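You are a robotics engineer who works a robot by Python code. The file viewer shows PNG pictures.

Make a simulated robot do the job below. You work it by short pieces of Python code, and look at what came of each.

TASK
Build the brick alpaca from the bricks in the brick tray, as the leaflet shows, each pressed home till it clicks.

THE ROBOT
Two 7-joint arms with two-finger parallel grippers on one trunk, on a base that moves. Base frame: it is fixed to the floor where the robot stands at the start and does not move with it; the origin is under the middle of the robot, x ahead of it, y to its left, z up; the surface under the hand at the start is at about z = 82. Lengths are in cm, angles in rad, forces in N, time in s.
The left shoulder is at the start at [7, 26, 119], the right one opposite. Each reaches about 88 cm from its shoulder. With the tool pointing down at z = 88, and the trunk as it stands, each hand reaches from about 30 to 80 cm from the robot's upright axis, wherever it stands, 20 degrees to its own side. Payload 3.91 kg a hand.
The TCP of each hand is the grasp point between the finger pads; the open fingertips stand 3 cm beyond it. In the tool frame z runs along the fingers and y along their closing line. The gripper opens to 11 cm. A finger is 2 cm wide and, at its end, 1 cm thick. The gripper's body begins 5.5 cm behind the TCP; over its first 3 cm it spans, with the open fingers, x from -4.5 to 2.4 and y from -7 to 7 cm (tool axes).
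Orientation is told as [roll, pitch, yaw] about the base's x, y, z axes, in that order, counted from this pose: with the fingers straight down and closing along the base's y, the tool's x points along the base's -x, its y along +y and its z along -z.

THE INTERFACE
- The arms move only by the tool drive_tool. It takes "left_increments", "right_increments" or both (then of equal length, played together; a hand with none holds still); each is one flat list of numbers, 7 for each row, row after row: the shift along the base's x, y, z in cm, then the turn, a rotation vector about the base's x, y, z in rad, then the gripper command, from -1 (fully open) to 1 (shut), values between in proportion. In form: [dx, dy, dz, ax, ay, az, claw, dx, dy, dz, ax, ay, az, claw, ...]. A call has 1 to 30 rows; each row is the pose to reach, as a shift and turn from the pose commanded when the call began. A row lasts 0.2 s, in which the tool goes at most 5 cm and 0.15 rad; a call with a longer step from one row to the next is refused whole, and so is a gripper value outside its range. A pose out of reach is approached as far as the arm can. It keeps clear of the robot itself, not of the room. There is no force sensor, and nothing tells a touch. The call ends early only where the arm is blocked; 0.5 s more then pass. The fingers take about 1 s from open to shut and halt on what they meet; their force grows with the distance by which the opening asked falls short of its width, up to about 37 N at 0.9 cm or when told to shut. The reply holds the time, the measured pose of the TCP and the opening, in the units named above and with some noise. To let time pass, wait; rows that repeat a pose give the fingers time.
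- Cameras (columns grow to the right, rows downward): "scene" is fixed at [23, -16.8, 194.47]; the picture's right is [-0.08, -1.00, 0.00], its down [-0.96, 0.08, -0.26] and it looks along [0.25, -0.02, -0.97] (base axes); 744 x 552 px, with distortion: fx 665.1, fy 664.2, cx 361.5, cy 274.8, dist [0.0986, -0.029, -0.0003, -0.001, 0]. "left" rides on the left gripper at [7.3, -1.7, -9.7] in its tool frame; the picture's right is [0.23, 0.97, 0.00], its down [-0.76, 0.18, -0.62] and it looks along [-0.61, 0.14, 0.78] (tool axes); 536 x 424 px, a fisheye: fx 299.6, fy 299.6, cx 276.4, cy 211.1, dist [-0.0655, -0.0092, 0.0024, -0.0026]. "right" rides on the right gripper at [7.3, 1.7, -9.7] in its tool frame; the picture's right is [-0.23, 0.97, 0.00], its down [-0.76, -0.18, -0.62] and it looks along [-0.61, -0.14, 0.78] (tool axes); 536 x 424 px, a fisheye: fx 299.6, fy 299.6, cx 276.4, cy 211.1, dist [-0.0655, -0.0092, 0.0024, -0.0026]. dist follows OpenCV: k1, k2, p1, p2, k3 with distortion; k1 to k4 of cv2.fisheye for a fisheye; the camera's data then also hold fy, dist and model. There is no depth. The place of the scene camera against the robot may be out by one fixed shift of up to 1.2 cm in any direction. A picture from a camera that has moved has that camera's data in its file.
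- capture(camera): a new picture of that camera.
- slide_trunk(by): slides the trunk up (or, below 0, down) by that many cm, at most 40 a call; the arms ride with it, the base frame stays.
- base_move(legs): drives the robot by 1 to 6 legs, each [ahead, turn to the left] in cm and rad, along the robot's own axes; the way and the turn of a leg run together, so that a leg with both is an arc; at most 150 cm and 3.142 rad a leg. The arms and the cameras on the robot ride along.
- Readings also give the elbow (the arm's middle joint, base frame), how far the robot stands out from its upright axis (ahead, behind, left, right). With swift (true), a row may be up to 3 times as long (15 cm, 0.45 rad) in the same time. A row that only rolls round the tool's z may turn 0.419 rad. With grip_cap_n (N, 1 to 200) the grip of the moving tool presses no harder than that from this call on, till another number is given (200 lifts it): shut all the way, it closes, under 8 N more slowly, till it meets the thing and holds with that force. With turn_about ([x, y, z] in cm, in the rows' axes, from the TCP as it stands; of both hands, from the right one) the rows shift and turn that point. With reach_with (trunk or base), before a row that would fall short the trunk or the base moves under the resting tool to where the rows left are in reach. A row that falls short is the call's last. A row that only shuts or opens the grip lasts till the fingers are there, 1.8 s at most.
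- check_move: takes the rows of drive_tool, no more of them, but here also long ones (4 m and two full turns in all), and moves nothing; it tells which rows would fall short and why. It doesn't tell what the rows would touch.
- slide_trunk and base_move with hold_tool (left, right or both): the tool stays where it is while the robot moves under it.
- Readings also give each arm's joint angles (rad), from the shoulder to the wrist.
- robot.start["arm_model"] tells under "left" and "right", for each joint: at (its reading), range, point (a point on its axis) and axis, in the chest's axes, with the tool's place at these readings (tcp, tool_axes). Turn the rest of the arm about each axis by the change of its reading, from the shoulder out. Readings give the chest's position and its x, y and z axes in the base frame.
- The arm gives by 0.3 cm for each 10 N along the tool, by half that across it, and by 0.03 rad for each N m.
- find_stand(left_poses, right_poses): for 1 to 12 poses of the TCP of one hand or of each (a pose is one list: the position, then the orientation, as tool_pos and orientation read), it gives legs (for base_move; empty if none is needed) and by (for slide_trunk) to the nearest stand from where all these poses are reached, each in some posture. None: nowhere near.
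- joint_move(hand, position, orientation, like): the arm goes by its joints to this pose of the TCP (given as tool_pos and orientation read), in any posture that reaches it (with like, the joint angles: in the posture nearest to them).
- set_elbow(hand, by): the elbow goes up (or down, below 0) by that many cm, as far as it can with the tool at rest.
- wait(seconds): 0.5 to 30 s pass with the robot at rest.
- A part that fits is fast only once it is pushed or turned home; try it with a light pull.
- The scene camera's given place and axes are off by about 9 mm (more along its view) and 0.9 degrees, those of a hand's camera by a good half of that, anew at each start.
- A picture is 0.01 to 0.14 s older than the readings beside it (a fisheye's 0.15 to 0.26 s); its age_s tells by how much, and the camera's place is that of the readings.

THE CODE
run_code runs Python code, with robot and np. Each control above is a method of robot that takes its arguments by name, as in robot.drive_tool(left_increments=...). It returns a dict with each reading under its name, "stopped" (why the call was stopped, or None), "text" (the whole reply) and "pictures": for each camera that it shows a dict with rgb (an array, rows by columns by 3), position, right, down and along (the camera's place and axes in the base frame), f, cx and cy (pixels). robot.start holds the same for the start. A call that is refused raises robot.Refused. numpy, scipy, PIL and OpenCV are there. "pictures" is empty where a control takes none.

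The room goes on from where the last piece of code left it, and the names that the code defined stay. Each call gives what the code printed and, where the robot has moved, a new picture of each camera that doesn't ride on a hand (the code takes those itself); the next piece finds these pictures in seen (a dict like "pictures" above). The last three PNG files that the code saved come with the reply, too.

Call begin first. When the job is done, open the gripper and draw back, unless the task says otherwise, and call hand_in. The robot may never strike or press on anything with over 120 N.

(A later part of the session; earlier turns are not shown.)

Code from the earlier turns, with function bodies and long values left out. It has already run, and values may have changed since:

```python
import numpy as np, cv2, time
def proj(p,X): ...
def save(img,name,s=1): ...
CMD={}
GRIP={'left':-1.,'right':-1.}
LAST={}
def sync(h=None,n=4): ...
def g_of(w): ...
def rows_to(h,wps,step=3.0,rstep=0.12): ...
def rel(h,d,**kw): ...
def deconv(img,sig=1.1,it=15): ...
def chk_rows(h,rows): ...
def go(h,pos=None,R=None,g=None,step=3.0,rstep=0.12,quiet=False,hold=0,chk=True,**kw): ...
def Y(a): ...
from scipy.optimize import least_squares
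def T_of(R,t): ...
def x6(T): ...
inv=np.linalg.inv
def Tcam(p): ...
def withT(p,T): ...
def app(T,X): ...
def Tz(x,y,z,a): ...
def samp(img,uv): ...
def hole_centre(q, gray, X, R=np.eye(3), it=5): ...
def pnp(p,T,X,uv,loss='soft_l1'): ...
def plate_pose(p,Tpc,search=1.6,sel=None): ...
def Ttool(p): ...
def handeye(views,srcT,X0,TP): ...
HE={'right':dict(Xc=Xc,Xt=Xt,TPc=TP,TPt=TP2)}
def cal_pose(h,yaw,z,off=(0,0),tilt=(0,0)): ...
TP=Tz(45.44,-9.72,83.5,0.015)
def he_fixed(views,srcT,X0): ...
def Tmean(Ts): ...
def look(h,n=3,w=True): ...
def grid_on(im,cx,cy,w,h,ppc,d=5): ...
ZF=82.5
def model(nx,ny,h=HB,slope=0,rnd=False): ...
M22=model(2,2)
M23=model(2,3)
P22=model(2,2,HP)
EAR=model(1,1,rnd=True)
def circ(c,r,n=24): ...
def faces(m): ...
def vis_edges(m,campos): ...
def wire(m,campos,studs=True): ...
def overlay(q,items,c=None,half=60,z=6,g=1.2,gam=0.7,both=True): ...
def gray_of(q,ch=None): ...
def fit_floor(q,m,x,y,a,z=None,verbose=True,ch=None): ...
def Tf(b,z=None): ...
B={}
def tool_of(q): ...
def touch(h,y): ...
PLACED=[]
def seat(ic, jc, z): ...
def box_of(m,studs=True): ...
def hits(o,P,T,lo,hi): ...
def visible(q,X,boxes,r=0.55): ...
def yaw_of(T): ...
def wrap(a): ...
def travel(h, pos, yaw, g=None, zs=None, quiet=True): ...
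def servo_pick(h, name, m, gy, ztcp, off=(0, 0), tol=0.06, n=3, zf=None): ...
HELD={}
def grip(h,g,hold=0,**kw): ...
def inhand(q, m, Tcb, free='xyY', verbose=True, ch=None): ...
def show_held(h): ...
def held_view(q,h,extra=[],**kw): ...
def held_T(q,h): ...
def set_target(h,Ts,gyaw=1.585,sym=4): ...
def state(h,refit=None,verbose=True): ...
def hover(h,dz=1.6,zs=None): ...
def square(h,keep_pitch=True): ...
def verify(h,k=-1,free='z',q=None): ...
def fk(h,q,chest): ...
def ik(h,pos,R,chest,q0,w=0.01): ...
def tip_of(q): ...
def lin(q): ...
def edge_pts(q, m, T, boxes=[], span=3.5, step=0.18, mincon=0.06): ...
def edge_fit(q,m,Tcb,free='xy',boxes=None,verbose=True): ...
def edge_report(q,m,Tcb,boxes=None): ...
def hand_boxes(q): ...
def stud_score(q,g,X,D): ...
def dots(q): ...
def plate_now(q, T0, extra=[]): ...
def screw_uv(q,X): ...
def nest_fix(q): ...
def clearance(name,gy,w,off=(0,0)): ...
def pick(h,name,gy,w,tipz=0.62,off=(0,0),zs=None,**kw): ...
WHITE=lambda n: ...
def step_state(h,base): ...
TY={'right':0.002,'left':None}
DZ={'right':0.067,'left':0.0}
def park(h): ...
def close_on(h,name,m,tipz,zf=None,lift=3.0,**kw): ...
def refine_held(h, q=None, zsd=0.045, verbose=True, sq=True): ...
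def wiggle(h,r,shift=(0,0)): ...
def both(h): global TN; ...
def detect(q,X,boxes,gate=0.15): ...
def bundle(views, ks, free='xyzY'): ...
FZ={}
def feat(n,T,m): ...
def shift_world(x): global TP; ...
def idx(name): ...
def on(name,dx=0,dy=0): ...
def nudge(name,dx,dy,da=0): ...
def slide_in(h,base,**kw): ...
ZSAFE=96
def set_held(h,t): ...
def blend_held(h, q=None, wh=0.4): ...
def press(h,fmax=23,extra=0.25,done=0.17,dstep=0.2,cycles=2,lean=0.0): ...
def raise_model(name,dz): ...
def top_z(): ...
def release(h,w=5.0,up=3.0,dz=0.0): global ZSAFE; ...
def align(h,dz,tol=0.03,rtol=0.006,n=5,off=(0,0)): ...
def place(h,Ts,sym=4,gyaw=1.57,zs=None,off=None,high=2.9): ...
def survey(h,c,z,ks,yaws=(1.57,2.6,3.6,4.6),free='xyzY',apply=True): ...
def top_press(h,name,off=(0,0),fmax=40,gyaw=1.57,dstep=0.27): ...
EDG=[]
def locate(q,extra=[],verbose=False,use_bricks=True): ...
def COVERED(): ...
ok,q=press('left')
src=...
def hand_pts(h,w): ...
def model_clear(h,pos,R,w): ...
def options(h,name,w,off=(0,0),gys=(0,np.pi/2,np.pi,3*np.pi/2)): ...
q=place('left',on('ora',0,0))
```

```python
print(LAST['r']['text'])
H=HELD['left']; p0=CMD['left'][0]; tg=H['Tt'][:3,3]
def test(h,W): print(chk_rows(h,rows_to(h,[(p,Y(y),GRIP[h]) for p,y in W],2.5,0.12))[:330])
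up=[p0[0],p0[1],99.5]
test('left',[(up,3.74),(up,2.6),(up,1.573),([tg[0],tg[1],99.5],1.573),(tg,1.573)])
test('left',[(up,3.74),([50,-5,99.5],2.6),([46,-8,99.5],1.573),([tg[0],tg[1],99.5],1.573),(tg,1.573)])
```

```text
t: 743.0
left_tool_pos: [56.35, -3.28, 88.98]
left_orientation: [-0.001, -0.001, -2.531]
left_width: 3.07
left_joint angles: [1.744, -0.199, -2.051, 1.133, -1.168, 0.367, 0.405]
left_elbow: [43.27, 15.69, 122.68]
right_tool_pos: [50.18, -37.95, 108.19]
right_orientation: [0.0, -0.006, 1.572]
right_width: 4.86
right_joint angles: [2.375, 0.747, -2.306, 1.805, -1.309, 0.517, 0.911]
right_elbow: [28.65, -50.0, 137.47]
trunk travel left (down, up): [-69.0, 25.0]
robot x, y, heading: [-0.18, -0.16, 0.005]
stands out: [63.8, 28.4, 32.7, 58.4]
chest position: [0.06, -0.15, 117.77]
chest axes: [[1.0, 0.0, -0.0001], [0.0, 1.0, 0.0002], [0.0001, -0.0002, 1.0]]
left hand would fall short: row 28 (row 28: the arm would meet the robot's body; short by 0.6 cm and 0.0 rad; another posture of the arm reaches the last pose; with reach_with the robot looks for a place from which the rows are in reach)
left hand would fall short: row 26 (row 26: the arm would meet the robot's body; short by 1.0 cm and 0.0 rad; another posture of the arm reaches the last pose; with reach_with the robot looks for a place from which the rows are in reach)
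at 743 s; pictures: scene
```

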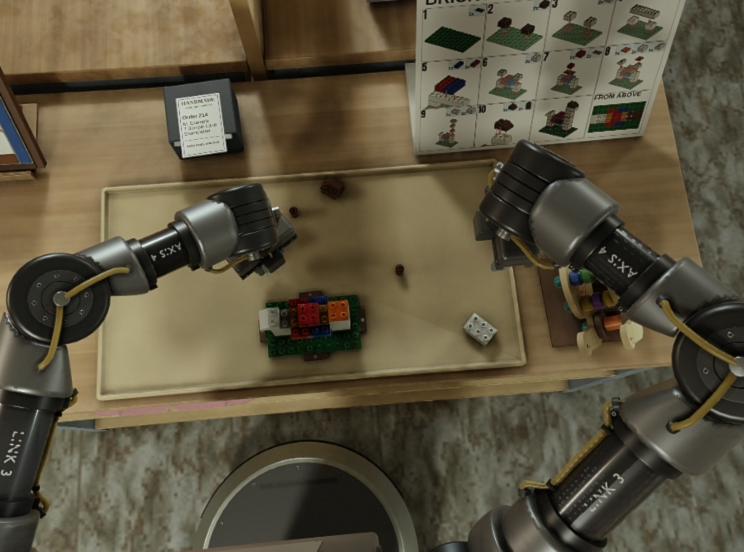

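```python
rel('left',[0,0,5],quiet=True,step=2)
r=robot.slide_trunk(by=7); sync(); print(r['chest position'],CMD['left'][0])
p0=CMD['left'][0]
test('left',[([50,-5,101],2.6),([46,-8,101],1.573),([tg[0],tg[1],101],1.573),(tg-[0,0,1.2],1.573)])
test('left',[([50,-5,107],2.6),([46,-8,107],1.573),([tg[0],tg[1],107],1.573),(tg+[0,0,4],1.573)])
```

```text
[0.05, -0.01, 125.02] [ 56.29  -3.12 100.9 ]
every row is in reach
left hand would fall short: row 22 (row 22: the arm would meet the robot's body; short by 1.1 cm and 0.0 rad; another posture of the arm reaches the last pose; with reach_with the robot looks for a place from which the rows are in reach)
at 746 s; pictures: scene
```

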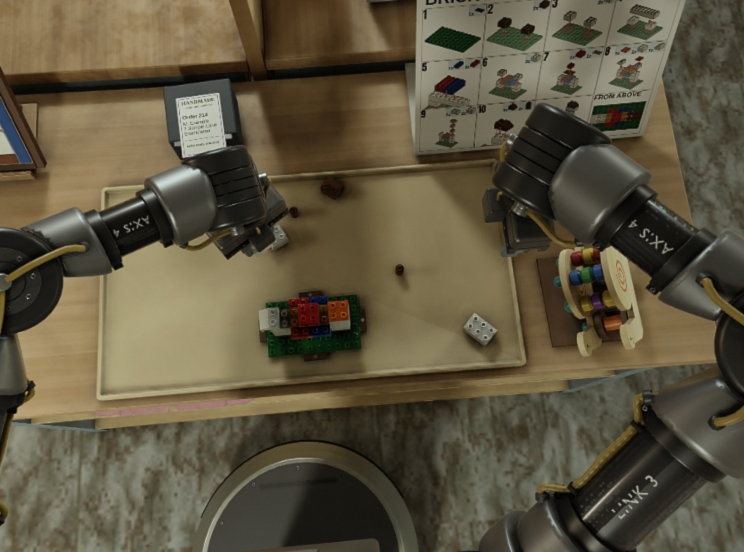

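```python
go('left',[50,-5,101],Y(2.6),quiet=True); go('left',[46,-8,101],Y(1.573),quiet=True)
q=place('left',on('ora',0,0)); print(q['ne'],q.get('eres'))
save(dots(q),'a1.png')
ok,q=press('left'); print(ok)
save(held_view(q,'left',[(PLACED[idx('ora')][1],P22)],half=64,z=5,g=1.0),'a0.png')
```

```text
tool at seat [ 45.55 -14.71  97.03] yaw 1.573
  brick-seat [ 0.046 -0.176  1.607] [0.0014 0.0097 0.0027] studs 14 res 0.21 z over cmd 0.21 read z 98.61 w 3.07
  brick-seat [0.103 0.035 1.026] [0.0024 0.0098 0.0036] studs 16 res 0.22 z over cmd 0.23 read z 97.87 w 3.07
  brick-seat [0.095 0.026 1.02 ] [0.0024 0.0094 0.0027] studs 16 res 0.26 z over cmd 0.23 read z 97.87 w 3.07
  brick-seat [ 0.049 -0.022  0.741] [0.0017 0.0005 0.0034] studs 17 res 0.25 z over cmd 0.24 read z 97.59 w 3.07
  brick-seat [-0.027 -0.056  0.614] [0.0008 0.0007 0.0042] studs 16 res 0.38 z over cmd 0.15 read z 97.54 w 3.07
  brick-seat [-0.003 -0.087  0.713] [0.0016 0.0005 0.0033] studs 14 res 0.35 z over cmd 0.21 read z 97.69 w 3.07
  brick-seat [ 0.048 -0.044  0.668] [0.0008 0.0004 0.0045] studs 17 res 0.31 z over cmd 0.18 read z 97.61 w 3.07
  brick-seat [ 0.048 -0.041  0.672] [0.0008 0.0007 0.0043] studs 17 res 0.30 z over cmd 0.18 read z 97.61 w 3.07
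  brick-seat [0.009 0.015 0.61 ] [0.0013 0.0023 0.0046] studs 17 res 0.26 z over cmd 0.12 read z 97.53 w 3.07
33 0.09686675162472809
  z 0.497 xy [-0.019  0.021] [0.002 0.001 0.003] F~-0 n 17 res 0.32
  z 0.444 xy [-0.033  0.069] [0.001 0.001 0.002] F~2 n 17 res 0.33
  z 0.336 xy [0.016 0.009] [0.002 0.002 0.002] F~2 n 17 res 0.25
  z 0.329 xy [ 0.023 -0.023] [0.005 0.002 0.003] F~5 n 19 res 0.26
  z 0.311 xy [ 0.023 -0.051] [0.007 0.002 0.003] F~11 n 20 res 0.33
  z 0.270 xy [0.008 0.029] [-0.001 -0.003  0.003] F~16 n 18 res 0.34
  z 0.017 xy [0.012 0.023] [-0.002  0.     0.004] F~15 n 19 res 0.29
  z 0.012 xy [0.012 0.021] [-0.002  0.     0.003] F~23 n 18 res 0.28
  seated pose in tool axes [-0.04  -0.014  3.562]
True
at 769 s; pictures: scene, a1.png, a0.png
```

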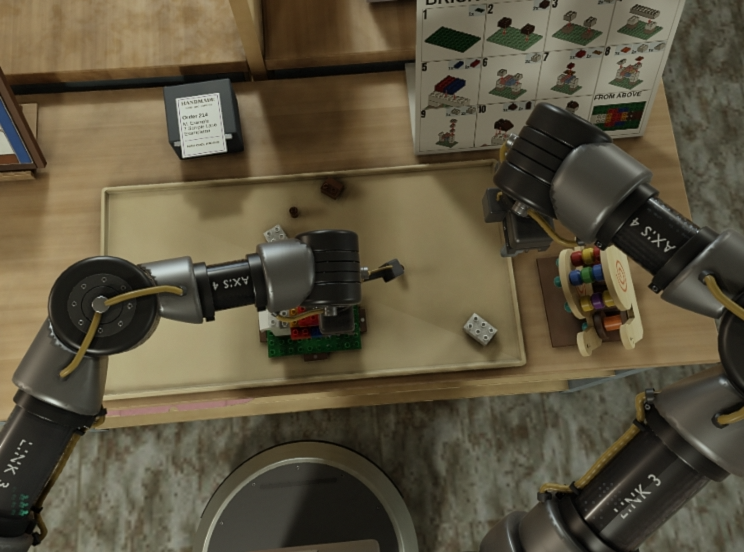

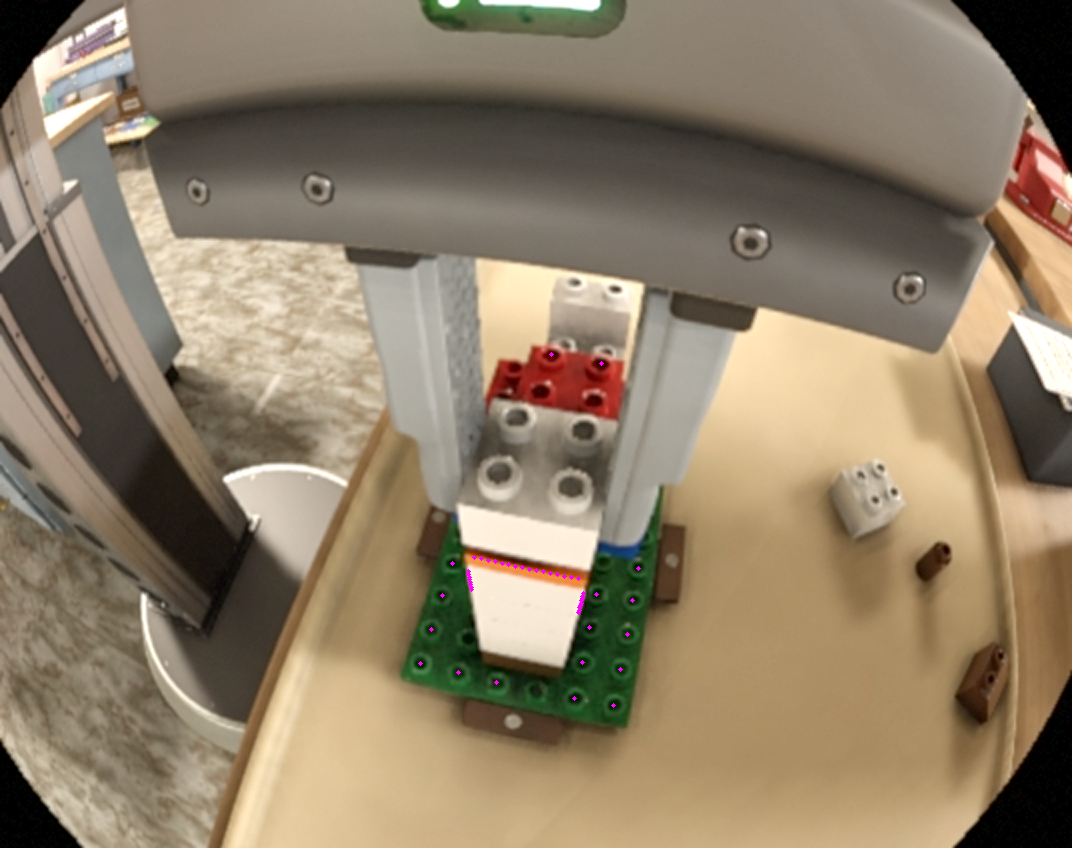

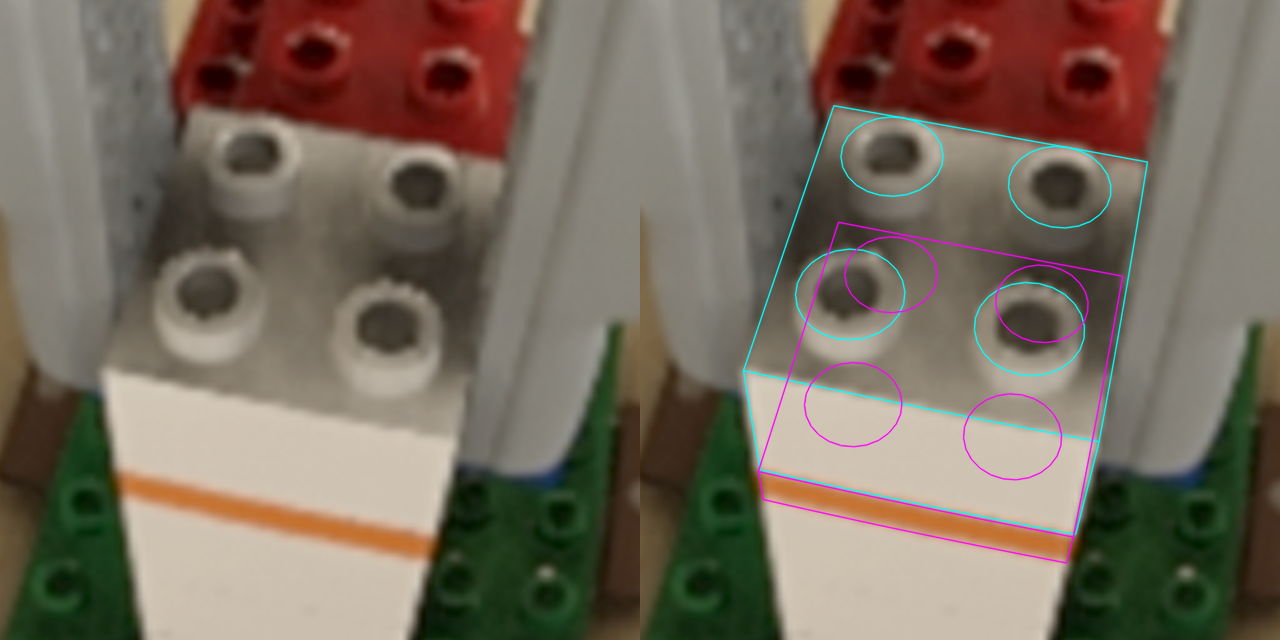

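```python
release('left',w=4.8,up=3.5,dz=0.01); verify('left',-1,'xyz'); TY['left']=-0.022
go('left',[46,-5,102],quiet=True); PARK={'right':([50,-38,112],1.57),'left':([48,27,110],1.57)}; park('left')
options('right','w2',4.8)
EDG[:]=['w3']
q=pick('right','w2',np.pi/2,4.8); blend_held('right',q)
q=place('right',on('w3',0,0)); print(q['ne'],q.get('eres'))
save(dots(q),'a1.png')
ok,q=press('right'); print(ok)
save(held_view(q,'right',[(PLACED[idx('w3')][1],M22)],half=64,z=5,g=1.0),'a0.png')
```

```text
check w3 studs 21 in hand: n 4 res 0.13 change [-0.012  0.05  -0.009 -0.     0.    -0.   ]
w2 yaw 0.48 [(1.17, 'e1'), (7.71, 'plate')] model (4.12, 'red')
w2 yaw 2.05 [(3.06, 'e1'), (6.64, 'plate')] model (5.3, 'red')
w2 yaw 3.62 [(1.17, 'e1'), (7.71, 'plate')] model (6.49, 'wsl')
w2 yaw 5.19 [(3.06, 'e1'), (6.64, 'plate')] model (5.54, 'red')
clearance [(3.06, 'e1'), (6.64, 'plate')]
fit x 61.80 y -4.29 yaw 0.478 score 0.59 n 4/4 res 0.010 scale 1.003
  err [ 0.13  0.1  -0.51] [ 0.004  0.    -0.007]
fit x 61.80 y -4.31 yaw 0.475 score 0.58 n 4/4 res 0.013 scale 1.004
  err [-0.11 -0.05  0.06] [ 0.004 -0.    -0.001]
fit x 61.75 y -4.30 yaw 0.480 score 0.58 n 4/4 res 0.011 scale 1.011
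  err [ 0.03  0.12 -0.07] [-0.005  0.001  0.002]
TCP z 86.19 (aim 86.19)
fit x 61.72 y -4.16 yaw 0.474 score 0.59 n 4/4 res 0.026 scale 1.031
width 3.05 TCP z 86.11
fit x 61.75 y -4.22 yaw 0.476 score 0.62 n 4/4 res 0.024 scale 1.024
held w2 in tool axes [-0.142 -0.029  3.58 ] angles [-0.0049  0.0023 -1.572 ]
edges [-0.119  0.003  3.566] holes z 3.452 pick z 3.580 | at z: edges [-0.109  0.007  3.548] holes [-0.116 -0.011  3.548]
held w2 in tool axes [-0.11   0.003  3.548] angles [-0.0049  0.     -1.5708]
tool at seat [ 45.58 -14.78  98.96] yaw 1.573
  brick-seat [ 0.123 -0.173  1.539] [-0.0059  0.0135  0.0058] studs 15 res 0.42 z over cmd 0.14 read z 100.41 w 3.05
  brick-seat [ 0.142 -0.034  1.063] [-0.0058 -0.0008  0.0057] studs 13 res 0.28 z over cmd 0.20 read z 99.97 w 3.05
  brick-seat [ 0.155 -0.025  1.039] [-0.006  -0.0008  0.0067] studs 11 res 0.24 z over cmd 0.18 read z 99.98 w 3.05
  brick-seat [-0.005 -0.002  0.765] [-0.0064 -0.0024  0.0047] studs 12 res 0.25 z over cmd 0.21 read z 99.62 w 3.05
  brick-seat [ 0.013 -0.001  0.769] [ 0.0028 -0.002   0.0063] studs 13 res 0.38 z over cmd 0.26 read z 99.60 w 3.05
  brick-seat [0.037 0.018 0.622] [ 0.0021 -0.0021 -0.0045] studs 15 res 0.34 z over cmd 0.17 read z 99.51 w 3.05
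  brick-seat [0.038 0.018 0.612] [ 0.0026 -0.0013 -0.0037] studs 15 res 0.27 z over cmd 0.12 read z 99.51 w 3.05
  brick-seat [0.037 0.017 0.616] [ 0.002  -0.0018 -0.0039] studs 15 res 0.31 z over cmd 0.09 read z 99.51 w 3.05
  brick-seat [ 0.008 -0.019  0.742] [ 0.002  -0.0011 -0.0031] studs 14 res 0.24 z over cmd 0.18 read z 99.65 w 3.05
34 0.1270675068030089
  z 0.643 xy [ 0.015 -0.022] [ 0.002 -0.002 -0.004] F~1 n 13 res 0.31
  z 0.511 xy [0.038 0.001] [ 0.002 -0.001 -0.003] F~0 n 15 res 0.29
  z 0.420 xy [ 0.025 -0.119] [ 0.003 -0.002 -0.003] F~1 n 13 res 0.34
  z 0.321 xy [-0.013 -0.024] [ 0.002 -0.001 -0.   ] F~1 n 12 res 0.36
  z 0.288 xy [-0.011 -0.02 ] [ 0.002 -0.001 -0.   ] F~4 n 13 res 0.31
  z 0.180 xy [-0.013 -0.023] [ 0.005 -0.003  0.001] F~7 n 12 res 0.26
  z 0.158 xy [-0.011 -0.024] [ 0.004 -0.003  0.   ] F~13 n 12 res 0.24
  z -0.028 xy [-0.005 -0.02 ] [ 0.003 -0.003 -0.002] F~13 n 14 res 0.36
  z -0.010 xy [-0.009 -0.023] [ 0.003 -0.003 -0.   ] F~22 n 13 res 0.32
  seated pose in tool axes [-0.133 -0.006  3.539]
True
at 811 s; pictures: scene, a1.png, a0.png
```

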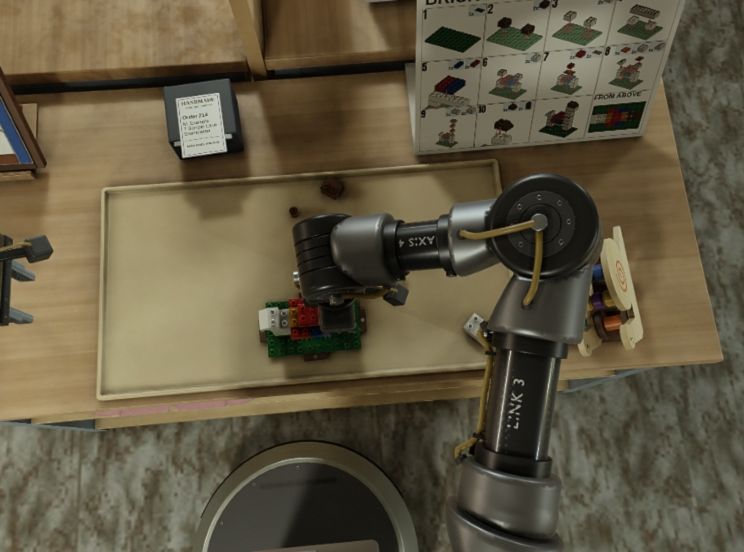

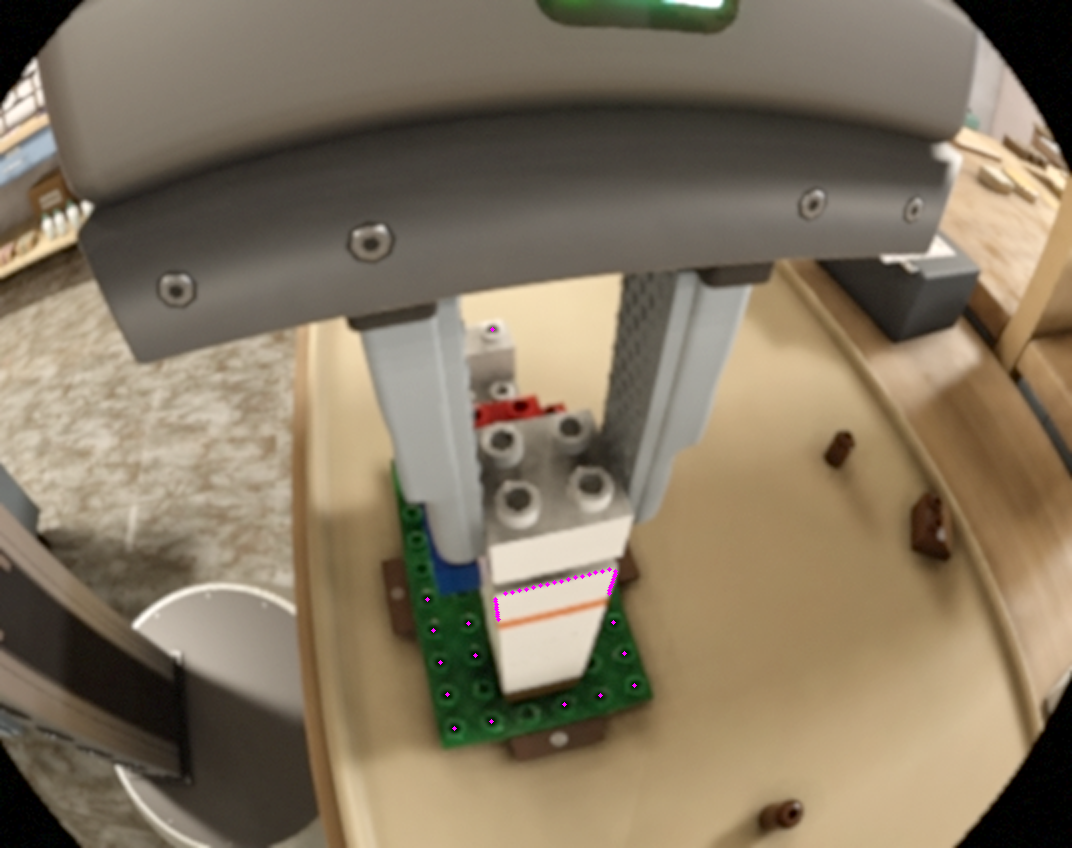

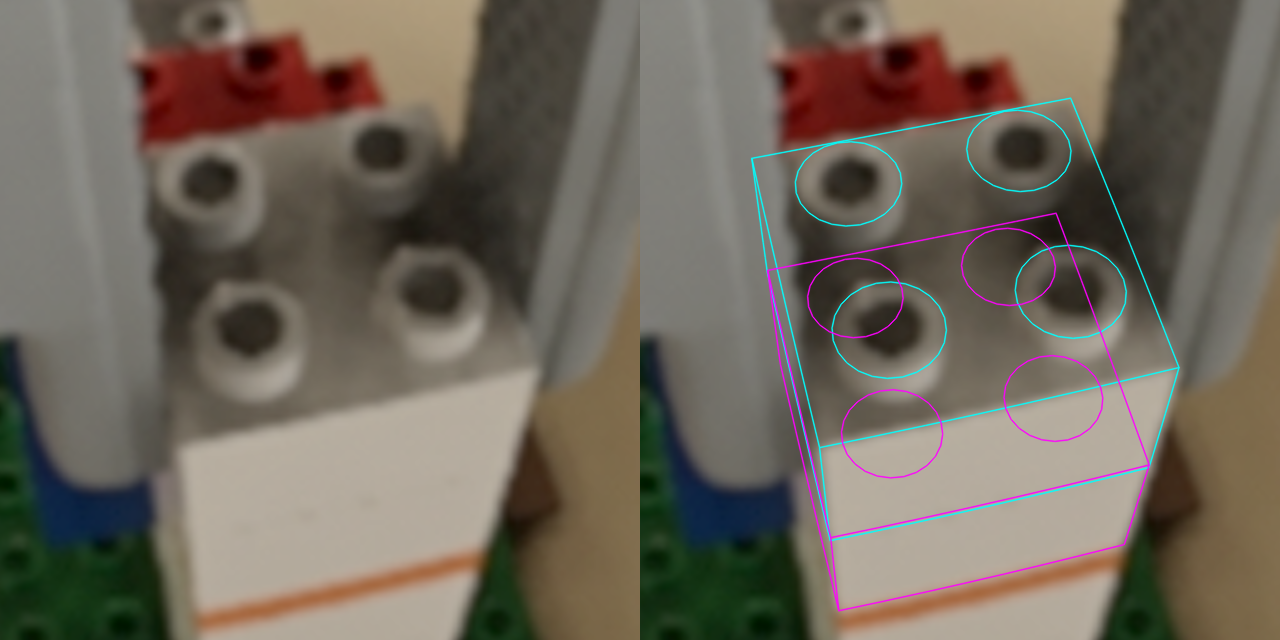

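```python
release('right',w=4.8,up=3.5,dz=0.0); verify('right',-1,'xyz')
options('right','w23',4.8,(0,0.8),(3*np.pi/2,))
q=pick('right','w23',3*np.pi/2,4.8,off=(0,0.75)); blend_held('right',q); edge_report(q,M23,HELD['right']['Tcb'])
EDG[:]=['w2','w3']; H=HELD['right']
set_target('right',on('w2',0,-0.5),4.71,2); hover('right',1.6); q,e,er=align('right',1.0,tol=0.08,n=3); print(q['ne'],q.get('eres'))
q0=look('right',4)
for E in ([],['w2'],['w2','w3']):
    EDG[:]=E; c=locate(q0,[(H['Tcb'],H['m'])],True); print(E,(held_T(c,'right')[:3,3]-H['T'][:3,3]).round(3))
save(dots(c),'a1.png'); save(held_view(c,'right',[(PLACED[idx('w2')][1],M22)],half=80,z=4,g=1.0),'a0.png')
```

```text
check w2 studs 16 in hand: n 4 res 0.14 change [-0.008 -0.084  0.091  0.    -0.    -0.   ]
w23 yaw 3.95 [(2.15, 'rim'), (14.36, 'e2')] model (12.92, 'w2')
clearance [(2.11, 'rim'), (14.41, 'e2')]
fit x 42.09 y -38.12 yaw -0.771 score 0.56 n 6/6 res 0.015 scale 1.004
  err [ 0.14 -0.06 -0.46] [-0.002  0.001 -0.006]
fit x 42.04 y -38.18 yaw -0.771 score 0.55 n 6/6 res 0.021 scale 1.013
  err [-0.11 -0.02 -0.09] [-0.     0.001 -0.006]
fit x 42.11 y -38.15 yaw -0.770 score 0.53 n 6/6 res 0.021 scale 1.015
  err [-0.04  0.    0.04] [-0.001  0.     0.004]
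TCP z 86.20 (aim 86.19)
fit x 42.18 y -38.23 yaw -0.765 score 0.49 n 6/6 res 0.023 scale 1.011
width 3.06 TCP z 86.18
fit x 42.27 y -38.27 yaw -0.788 score 0.54 n 6/6 res 0.020 scale 1.002
held w23 in tool axes [-0.676  0.047  3.626] angles [-0.001   0.0006  1.5553]
edges [-0.713  0.015  3.609] holes z 3.704 pick z 3.626 | at z: edges [-0.738  0.008  3.649] holes [-0.677  0.052  3.649]
held w23 in tool axes [-0.729  0.007  3.649] angles [-0.001   0.      1.5708]
  edge at [1.6 2.4 0.3] n 2 outward px 1.60 sd 0.18 first/last 1.60 1.60
  edge at [0.  2.4 0. ] n 16 outward px -0.03 sd 0.14 first/last 0.10 -0.20
  edge at [0.  2.4 1.9] n 16 outward px -0.30 sd 0.20 first/last -0.03 -0.51
  edge at [-1.6  2.4  1. ] n 9 outward px -0.36 sd 0.16 first/last -0.37 -0.19
  edge at [-1.6 -1.1  1.9] n 2 outward px -0.30 sd 0.08 first/last -0.30 -0.30
tool at seat [ 45.57 -14.73 100.98] yaw 4.715
  brick-seat [ 0.384 -0.056  1.639] [-0.0015  0.0082  0.0042] studs 18 res 0.26 z over cmd 0.04 read z 102.55 w 3.06
  brick-seat [-0.057 -0.027  0.976] [0.0002 0.0024 0.006 ] studs 13 res 0.27 z over cmd -0.03 read z 102.01 w 3.06
33 0.19562317453165992
studs 13 res 0.22 edge pts 0 0 shift [-0.069  0.101  0.002  0.006  0.001  0.002]
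[] [-0.073 -0.039  1.052]
studs 13 res 0.24 edge pts 25 0.23 shift [-0.053  0.137  0.083  0.009 -0.002 -0.002]
['w2'] [-0.042 -0.032  0.973]
studs 13 res 0.24 edge pts 33 0.21 shift [-0.053  0.139  0.084  0.009 -0.002 -0.002]
['w2', 'w3'] [-0.04  -0.033  0.973]
at 834 s; pictures: scene, a1.png, a0.png
```

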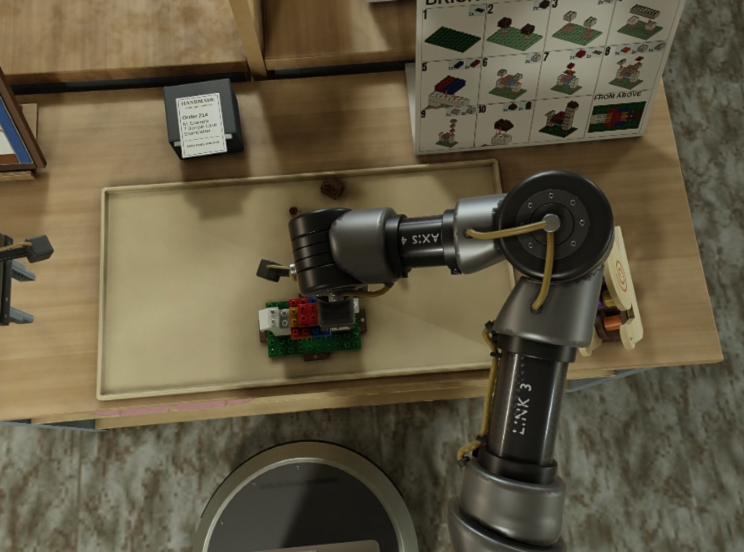

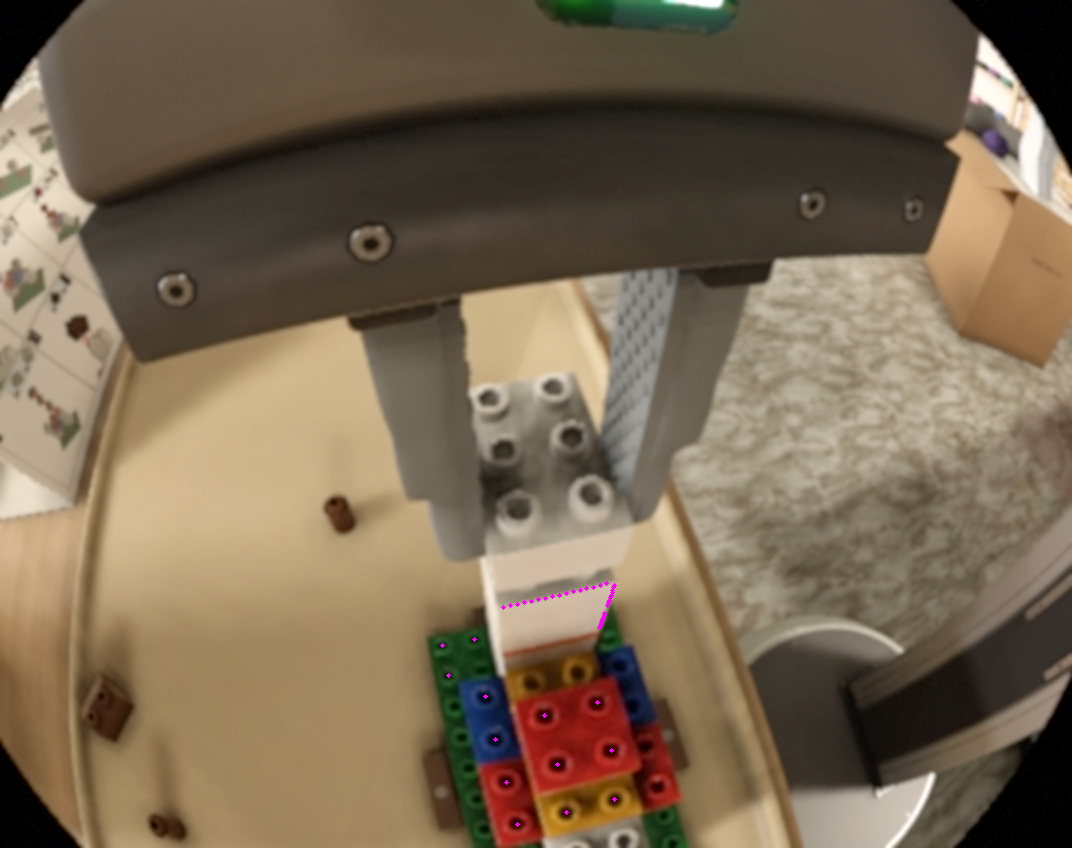

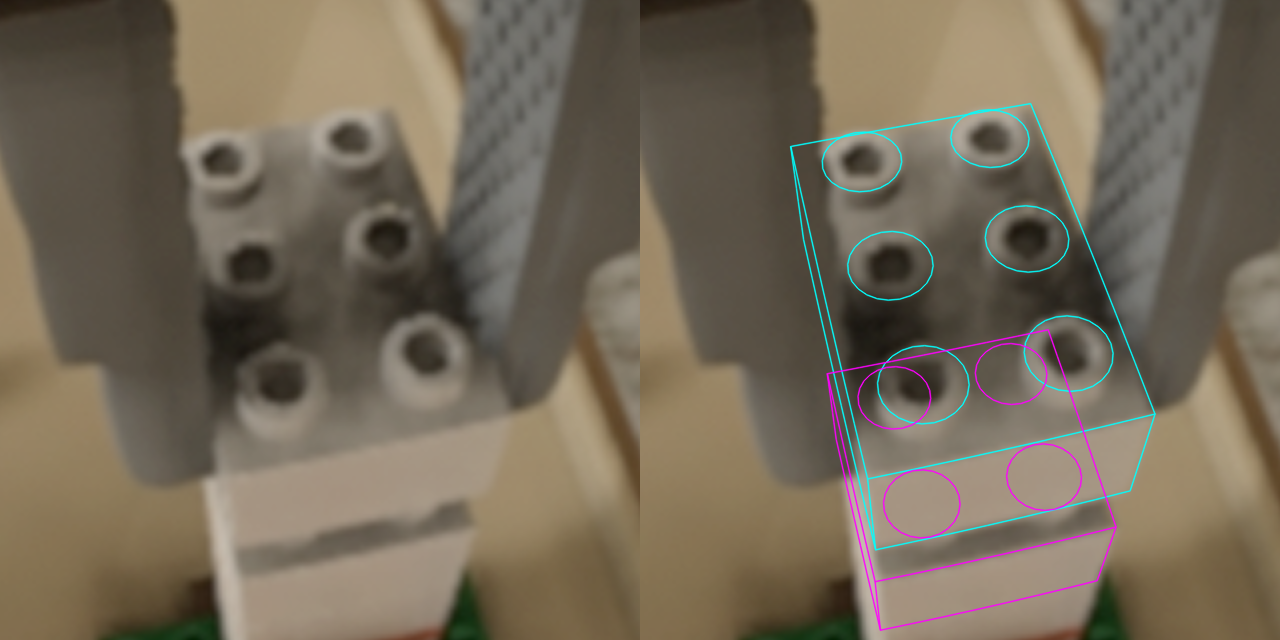

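```python
align('right',0.68,tol=0.035,n=7)
ok,q=press('right'); print(ok)
save(held_view(q,'right',[(PLACED[idx('w2')][1],M22)],half=80,z=4,g=1.0),'a0.png')
```

```text
brick-seat [-0.04  -0.045  0.952] [0.002  0.0048 0.0037] studs 13 res 0.25 z over cmd -0.06 read z 102.02 w 3.06
  brick-seat [-0.023 -0.03   0.751] [0.0013 0.0052 0.0041] studs 13 res 0.22 z over cmd -0.04 read z 101.74 w 3.06
  z 0.647 xy [ 0.003 -0.024] [0.    0.004 0.006] F~0 n 13 res 0.26
  z 0.538 xy [ 0.016 -0.017] [0.    0.005 0.003] F~0 n 13 res 0.22
  z 0.511 xy [-0.045  0.012] [0.001 0.003 0.005] F~3 n 13 res 0.26
  z 0.301 xy [-0.033 -0.025] [0.001 0.004 0.004] F~3 n 13 res 0.18
  z 0.264 xy [-0.04  -0.028] [0.001 0.002 0.005] F~8 n 13 res 0.26
  z 0.221 xy [-0.044 -0.028] [0.001 0.001 0.004] F~13 n 13 res 0.24
  z 0.049 xy [-0.042 -0.028] [0.001 0.003 0.004] F~14 n 12 res 0.21
  z -0.048 xy [-0.043 -0.02 ] [0.    0.002 0.004] F~19 n 13 res 0.24
  z -0.042 xy [-0.04 -0.02] [0.001 0.002 0.004] F~28 n 13 res 0.22
  seated pose in tool axes [-0.709  0.048  3.606]
True
at 845 s; pictures: scene, a0.png
```

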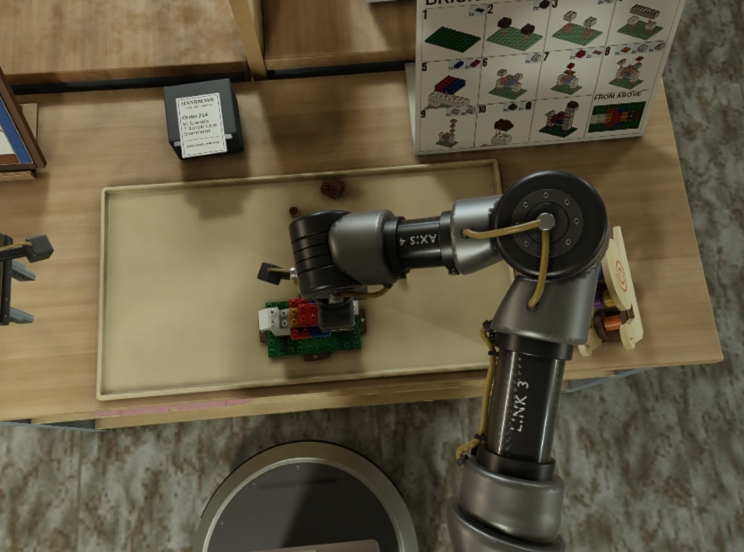

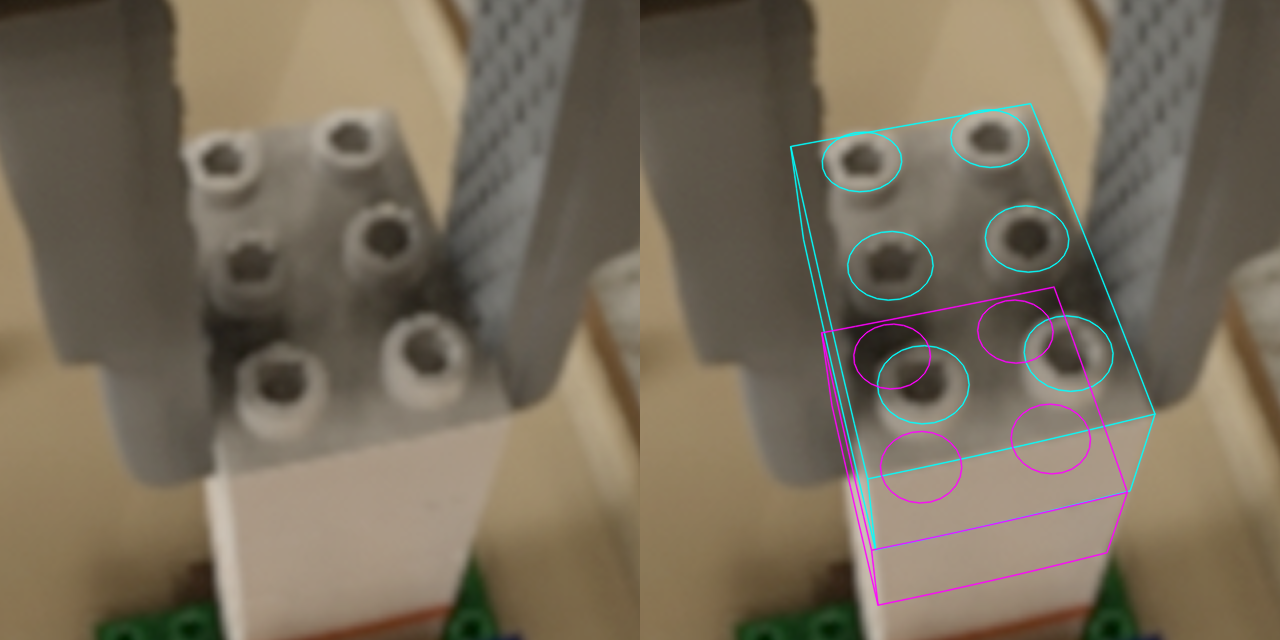

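```python
release('right',w=4.8,up=4.5,dz=0.0); EDG[:]=['w23','w2']
VW=[]
for yaw,c in ((4.7,(45.5,-13)),(3.9,(46,-14)),(3.14,(45.5,-14)),(2.3,(45.5,-14)),(1.57,(45.5,-14))):
    go('right',[c[0],c[1],105.6],Y(yaw),g=-1,quiet=True); VW.append(look('right',4))
for q in VW:
    c=locate(q,[],True); inhand(c,M23,inv(Tcam(c))@PLACED[-1][1],'xy')
save(np.hstack([overlay(locate(VW[k]),[PLACED[idx(n)][1:] for n in ('w23','w2','ora')],c=app(TP,[0,-4,12])[0],half=130,z=3,g=1.1,both=False) for k in (1,2)]),'a1.png')
options('right','e2',2.8); options('right','e1',2.8)
```

```text
studs 26 res 0.22 edge pts 64 0.38 shift [-0.079  0.342 -0.069  0.01  -0.004 -0.006]
in hand: n 6 res 0.17 change [ 0.003 -0.019  0.     0.     0.     0.   ]
studs 32 res 0.29 edge pts 83 0.38 shift [ 0.172  0.208 -0.133  0.008 -0.007 -0.003]
in hand: n 6 res 0.12 change [ 0.005 -0.018 -0.    -0.     0.    -0.   ]
studs 26 res 0.25 edge pts 79 0.32 shift [ 0.291  0.097 -0.112  0.001 -0.01  -0.005]
in hand: n 6 res 0.13 change [ 0.003  0.01  -0.     0.    -0.    -0.   ]
studs 19 res 0.27 edge pts 67 0.5 shift [ 0.311 -0.168 -0.122 -0.006 -0.006 -0.005]
in hand: n 6 res 0.17 change [ 0.005  0.007  0.    -0.     0.     0.   ]
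studs 16 res 0.31 edge pts 68 0.48 shift [ 0.067 -0.367 -0.053 -0.009 -0.    -0.005]
in hand: n 6 res 0.22 change [ 0.026 -0.009  0.    -0.     0.    -0.   ]
e2 yaw 0.00 [(4.23, 'plate'), (15.46, 'rim')] model (1.6, 'w23')
e2 yaw 1.57 [(5.53, 'plate'), (13.96, 'rim')] model (2.22, 'w23')
e2 yaw 3.14 [(4.23, 'plate'), (15.46, 'rim')] model (1.1, 'w23')
e2 yaw 4.71 [(5.53, 'plate'), (13.96, 'rim')] model (2.72, 'w23')
e1 yaw 0.00 [(3.8, 'bsl'), (5.18, 'rim')] model (8.47, 'red')
e1 yaw 1.57 [(3.68, 'rim'), (4.15, 'bsl')] model (10.2, 'blue')
e1 yaw 3.14 [(3.8, 'bsl'), (5.18, 'rim')] model (12.34, 'blue')
e1 yaw 4.71 [(3.68, 'rim'), (4.15, 'bsl')] model (10.2, 'blue')
at 858 s; pictures: scene, a1.png
```

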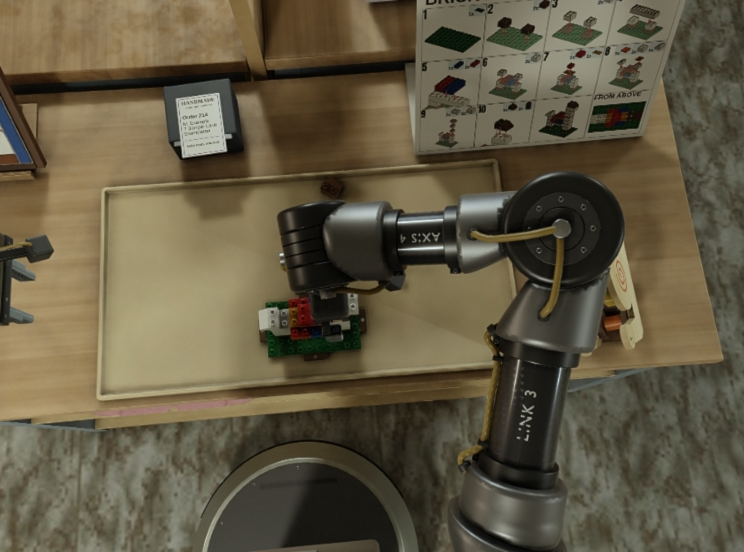

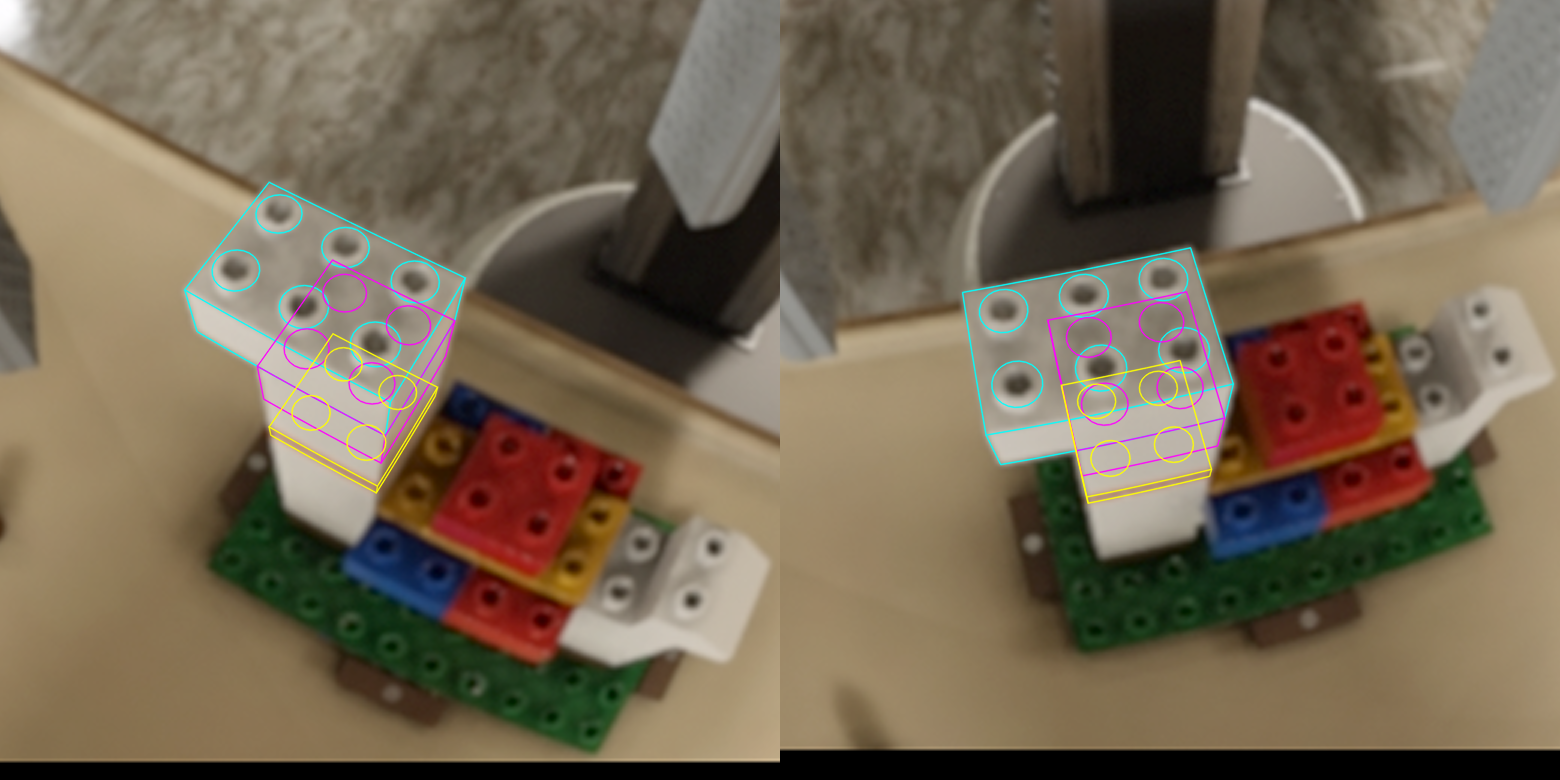

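```python
def recentre(VW):
    global TP
    D=TP@Tmean([inv(TP)@Tcam(q)@inv(Tcam(locate(q)))@TP for q in VW])@inv(TP); print(x6(inv(TP)@D@TP).round(3))
    TP=D@TP; PLACED[:]=[(n,D@T,m) for n,T,m in PLACED]
recentre(VW); recentre(VW)
print(x6(TP).round(3),x6(PLACED[-1][1]).round(3))
B['e2'][2]=0.0; b=B['e2']
for y in (4.2,4.5,4.71): print(y,model_clear('right',[b[0],b[1],86.1],Y(y),3))
travel('right',[b[0],b[1],89.0],4.5,g=g_of(3.0)); q=look('right',6); B['e2']=fit_floor(q,EAR,*b)
c=dict(q); c['rgb']=deconv(q['rgb'],1.0,6)
save(overlay(c,[(Tf(B['e2'],ZF+0.06),EAR)],half=40,z=8,g=1.5),'a0.png')
```

```text
[-0.085  0.085 -0.101  0.    -0.01  -0.005]
[ 0.013  0.003 -0.009  0.    -0.001  0.001]
[45.392 -9.769 83.39   0.    -0.011 -0.001] [ 45.329 -15.369  97.222   0.     -0.011  -0.002]
4.2 (2.3, 'w23')
4.5 (1.44, 'w23')
4.71 (2.78, 'w23')
fit x 53.90 y -25.73 yaw 0.000 score 0.68 n 1/1 res 0.000 scale 1.000
at 867 s; pictures: scene, a0.png
```

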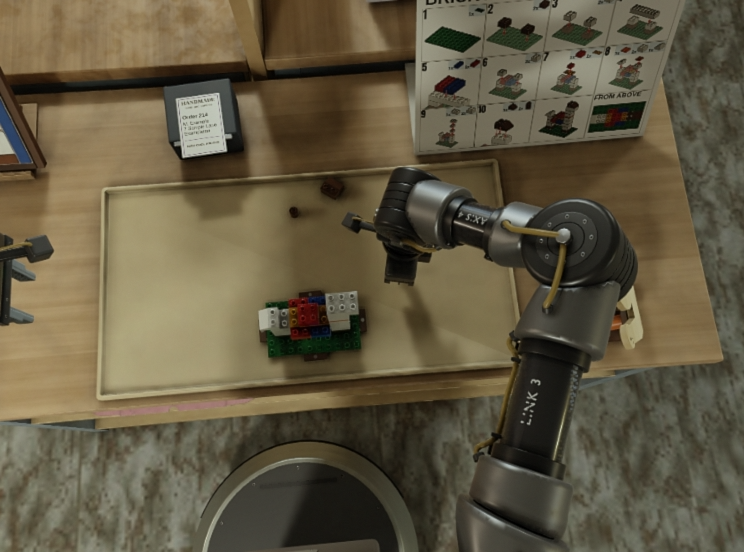

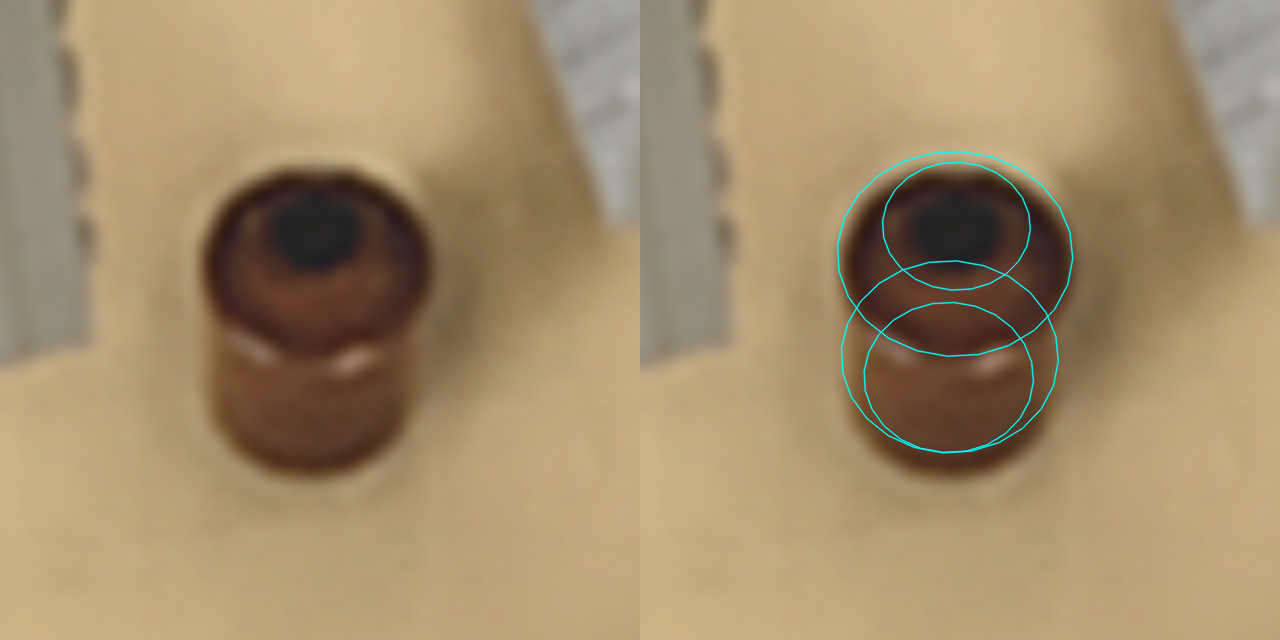

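```python
src = r'''
def rim_fit(q,Tcb,r=0.78,z=0.0,verbose=True):
    L=lin(q); T=Tcam(q)@Tcb; s=np.arange(-3.5,3.51,0.25); t0=T.copy()
    for it in range(3):
        cp=app(inv(T),q['position'])[0]; a0=np.arctan2(cp[1],cp[0]); A=a0+np.linspace(-1.15,1.15,24); P=np.c_[r*np.cos(A),r*np.sin(A),z+0*A]
        uv=proj(q,app(T,P)); d=proj(q,app(T,P+0.05*np.c_[-np.sin(A),np.cos(A),0*A]))-uv; d/=np.linalg.norm(d,axis=1)[:,None]; n=np.c_[-d[:,1],d[:,0]]; O=[]
        ok=np.ones(len(P),bool)
        for Tb,lo,hi in hand_boxes(q):
            for o in ([0,0,0],[.12,0,0],[-.12,0,0],[0,.12,0],[0,-.12,0]): ok&=~hits(q['position'],app(T,P)+o,Tb,lo,hi)
        for k in np.where(ok)[0]:
            pr=np.stack([samp(L[...,c],uv[k]+np.outer(s,n[k])) for c in range(3)],1); a,b=pr[:3].mean(0),pr[-3:].mean(0); df=b-a; f=(pr-a)@df/(df@df)
            if f.min()<-0.2 or f.max()>1.2: continue
            O.append((P[k],uv[k]+n[k]*(s[-1]-np.trapezoid(f,s)),n[k]))
        P,uv,n=[np.array(v) for v in zip(*O)]
        o=least_squares(lambda v:((proj(q,app(T@Tz(v[0],v[1],0,0),P))-uv)*n).sum(1),[0,0],loss='soft_l1',f_scale=0.3); T=T@Tz(o.x[0],o.x[1],0,0)
    if verbose: print('rim: n',len(P),'res %.2f'%o.fun.std(),'change',(inv(t0)@T)[:2,3].round(3))
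    return inv(Tcam(q))@T
def ear_held(h,q):
    H=HELD[h]; Xt=HE[h]['Xt']; square(h)
    a=(Xt@rim_fit(q,H['Tcb']))[:3,3]; b=(Xt@inhand(q,EAR,H['Tcb'],'xy'))[:3,3]; print('rim',a.round(3),'hole',b.round(3))
    t=0.65*a+0.35*b; t[1]=0.4*t[1]+0.6*TY[h]; set_held(h,t); H['q']=q
'''
open('/workdir/h5.py','a').write(src); exec(src)
s=open('/workdir/h4.py').read(); i=s.index('def wire'); j=s.index('def overlay'); src=s[i:j].replace("circ([0,0,0],0.62),circ([0,0,0.36],0.78)","circ([0,0,0],0.78)"); open('/workdir/h5.py','a').write('\n'+src); exec(src)
go('right',None,Y(4.71),quiet=True); B['e2'][2]=4.71-np.pi/2
servo_pick('right','e2',EAR,np.pi/2,88.6,tol=0.05,n=4)
q=close_on('right','e2',EAR,0.66,lift=3); ear_held('right',q)
c=dict(q); c['rgb']=deconv(q['rgb'],1.0,6)
save(held_view(c,'right',half=40,z=8,g=1.5),'a0.png')
```

```text
fit x 53.93 y -25.61 yaw 3.139 score 0.69 n 1/1 res 0.000 scale 1.000
  err [ 0.07 -0.05 -0.38] [-0.002  0.001 -0.005]
fit x 53.83 y -25.62 yaw 3.139 score 0.64 n 1/1 res 0.000 scale 1.000
  err [-0.08  0.02 -0.11] [-0.002  0.     0.003]
fit x 53.84 y -25.66 yaw 3.139 score 0.67 n 1/1 res 0.000 scale 1.000
  err [ 0.02 -0.02 -0.04] [-0.003  0.001  0.004]
TCP z 86.23 (aim 86.23)
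fit x 53.88 y -25.61 yaw 3.139 score 0.68 n 1/1 res 0.000 scale 1.000
width 1.43 TCP z 86.16
Traceback (most recent call last):
  File "code91", line 28, in <module>
    q=close_on('right','e2',EAR,0.66,lift=3); ear_held('right',q)
ValueError: matmul: Input operand 1 has a mismatch in its core dimension 0, with gufunc signature (n?,k),(k,m?)->(n?,m?) (size 3 is different from 0)
at 873 s; pictures: scene
```

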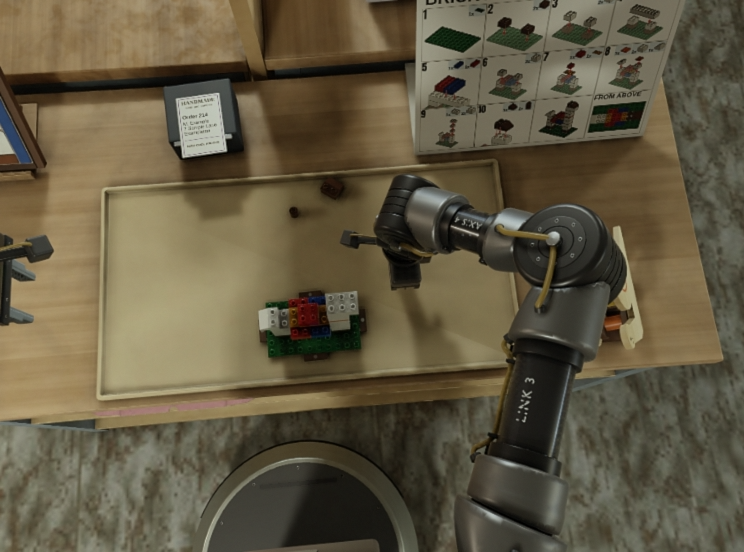

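```python
q=look('right',8); b=B['e2']; zb=ZF+DZ['right']-0.035
c=dict(q); c['rgb']=deconv(q['rgb'],1.0,6)
save(overlay(c,[(Tf(b,ZF),EAR)],half=40,z=8,g=2.5),'a0.png'); print(tool_of(q)[:3,3])
```

```text
[ 53.84831355 -25.5815781   86.15659246]
at 874 s; pictures: scene, a0.png
```

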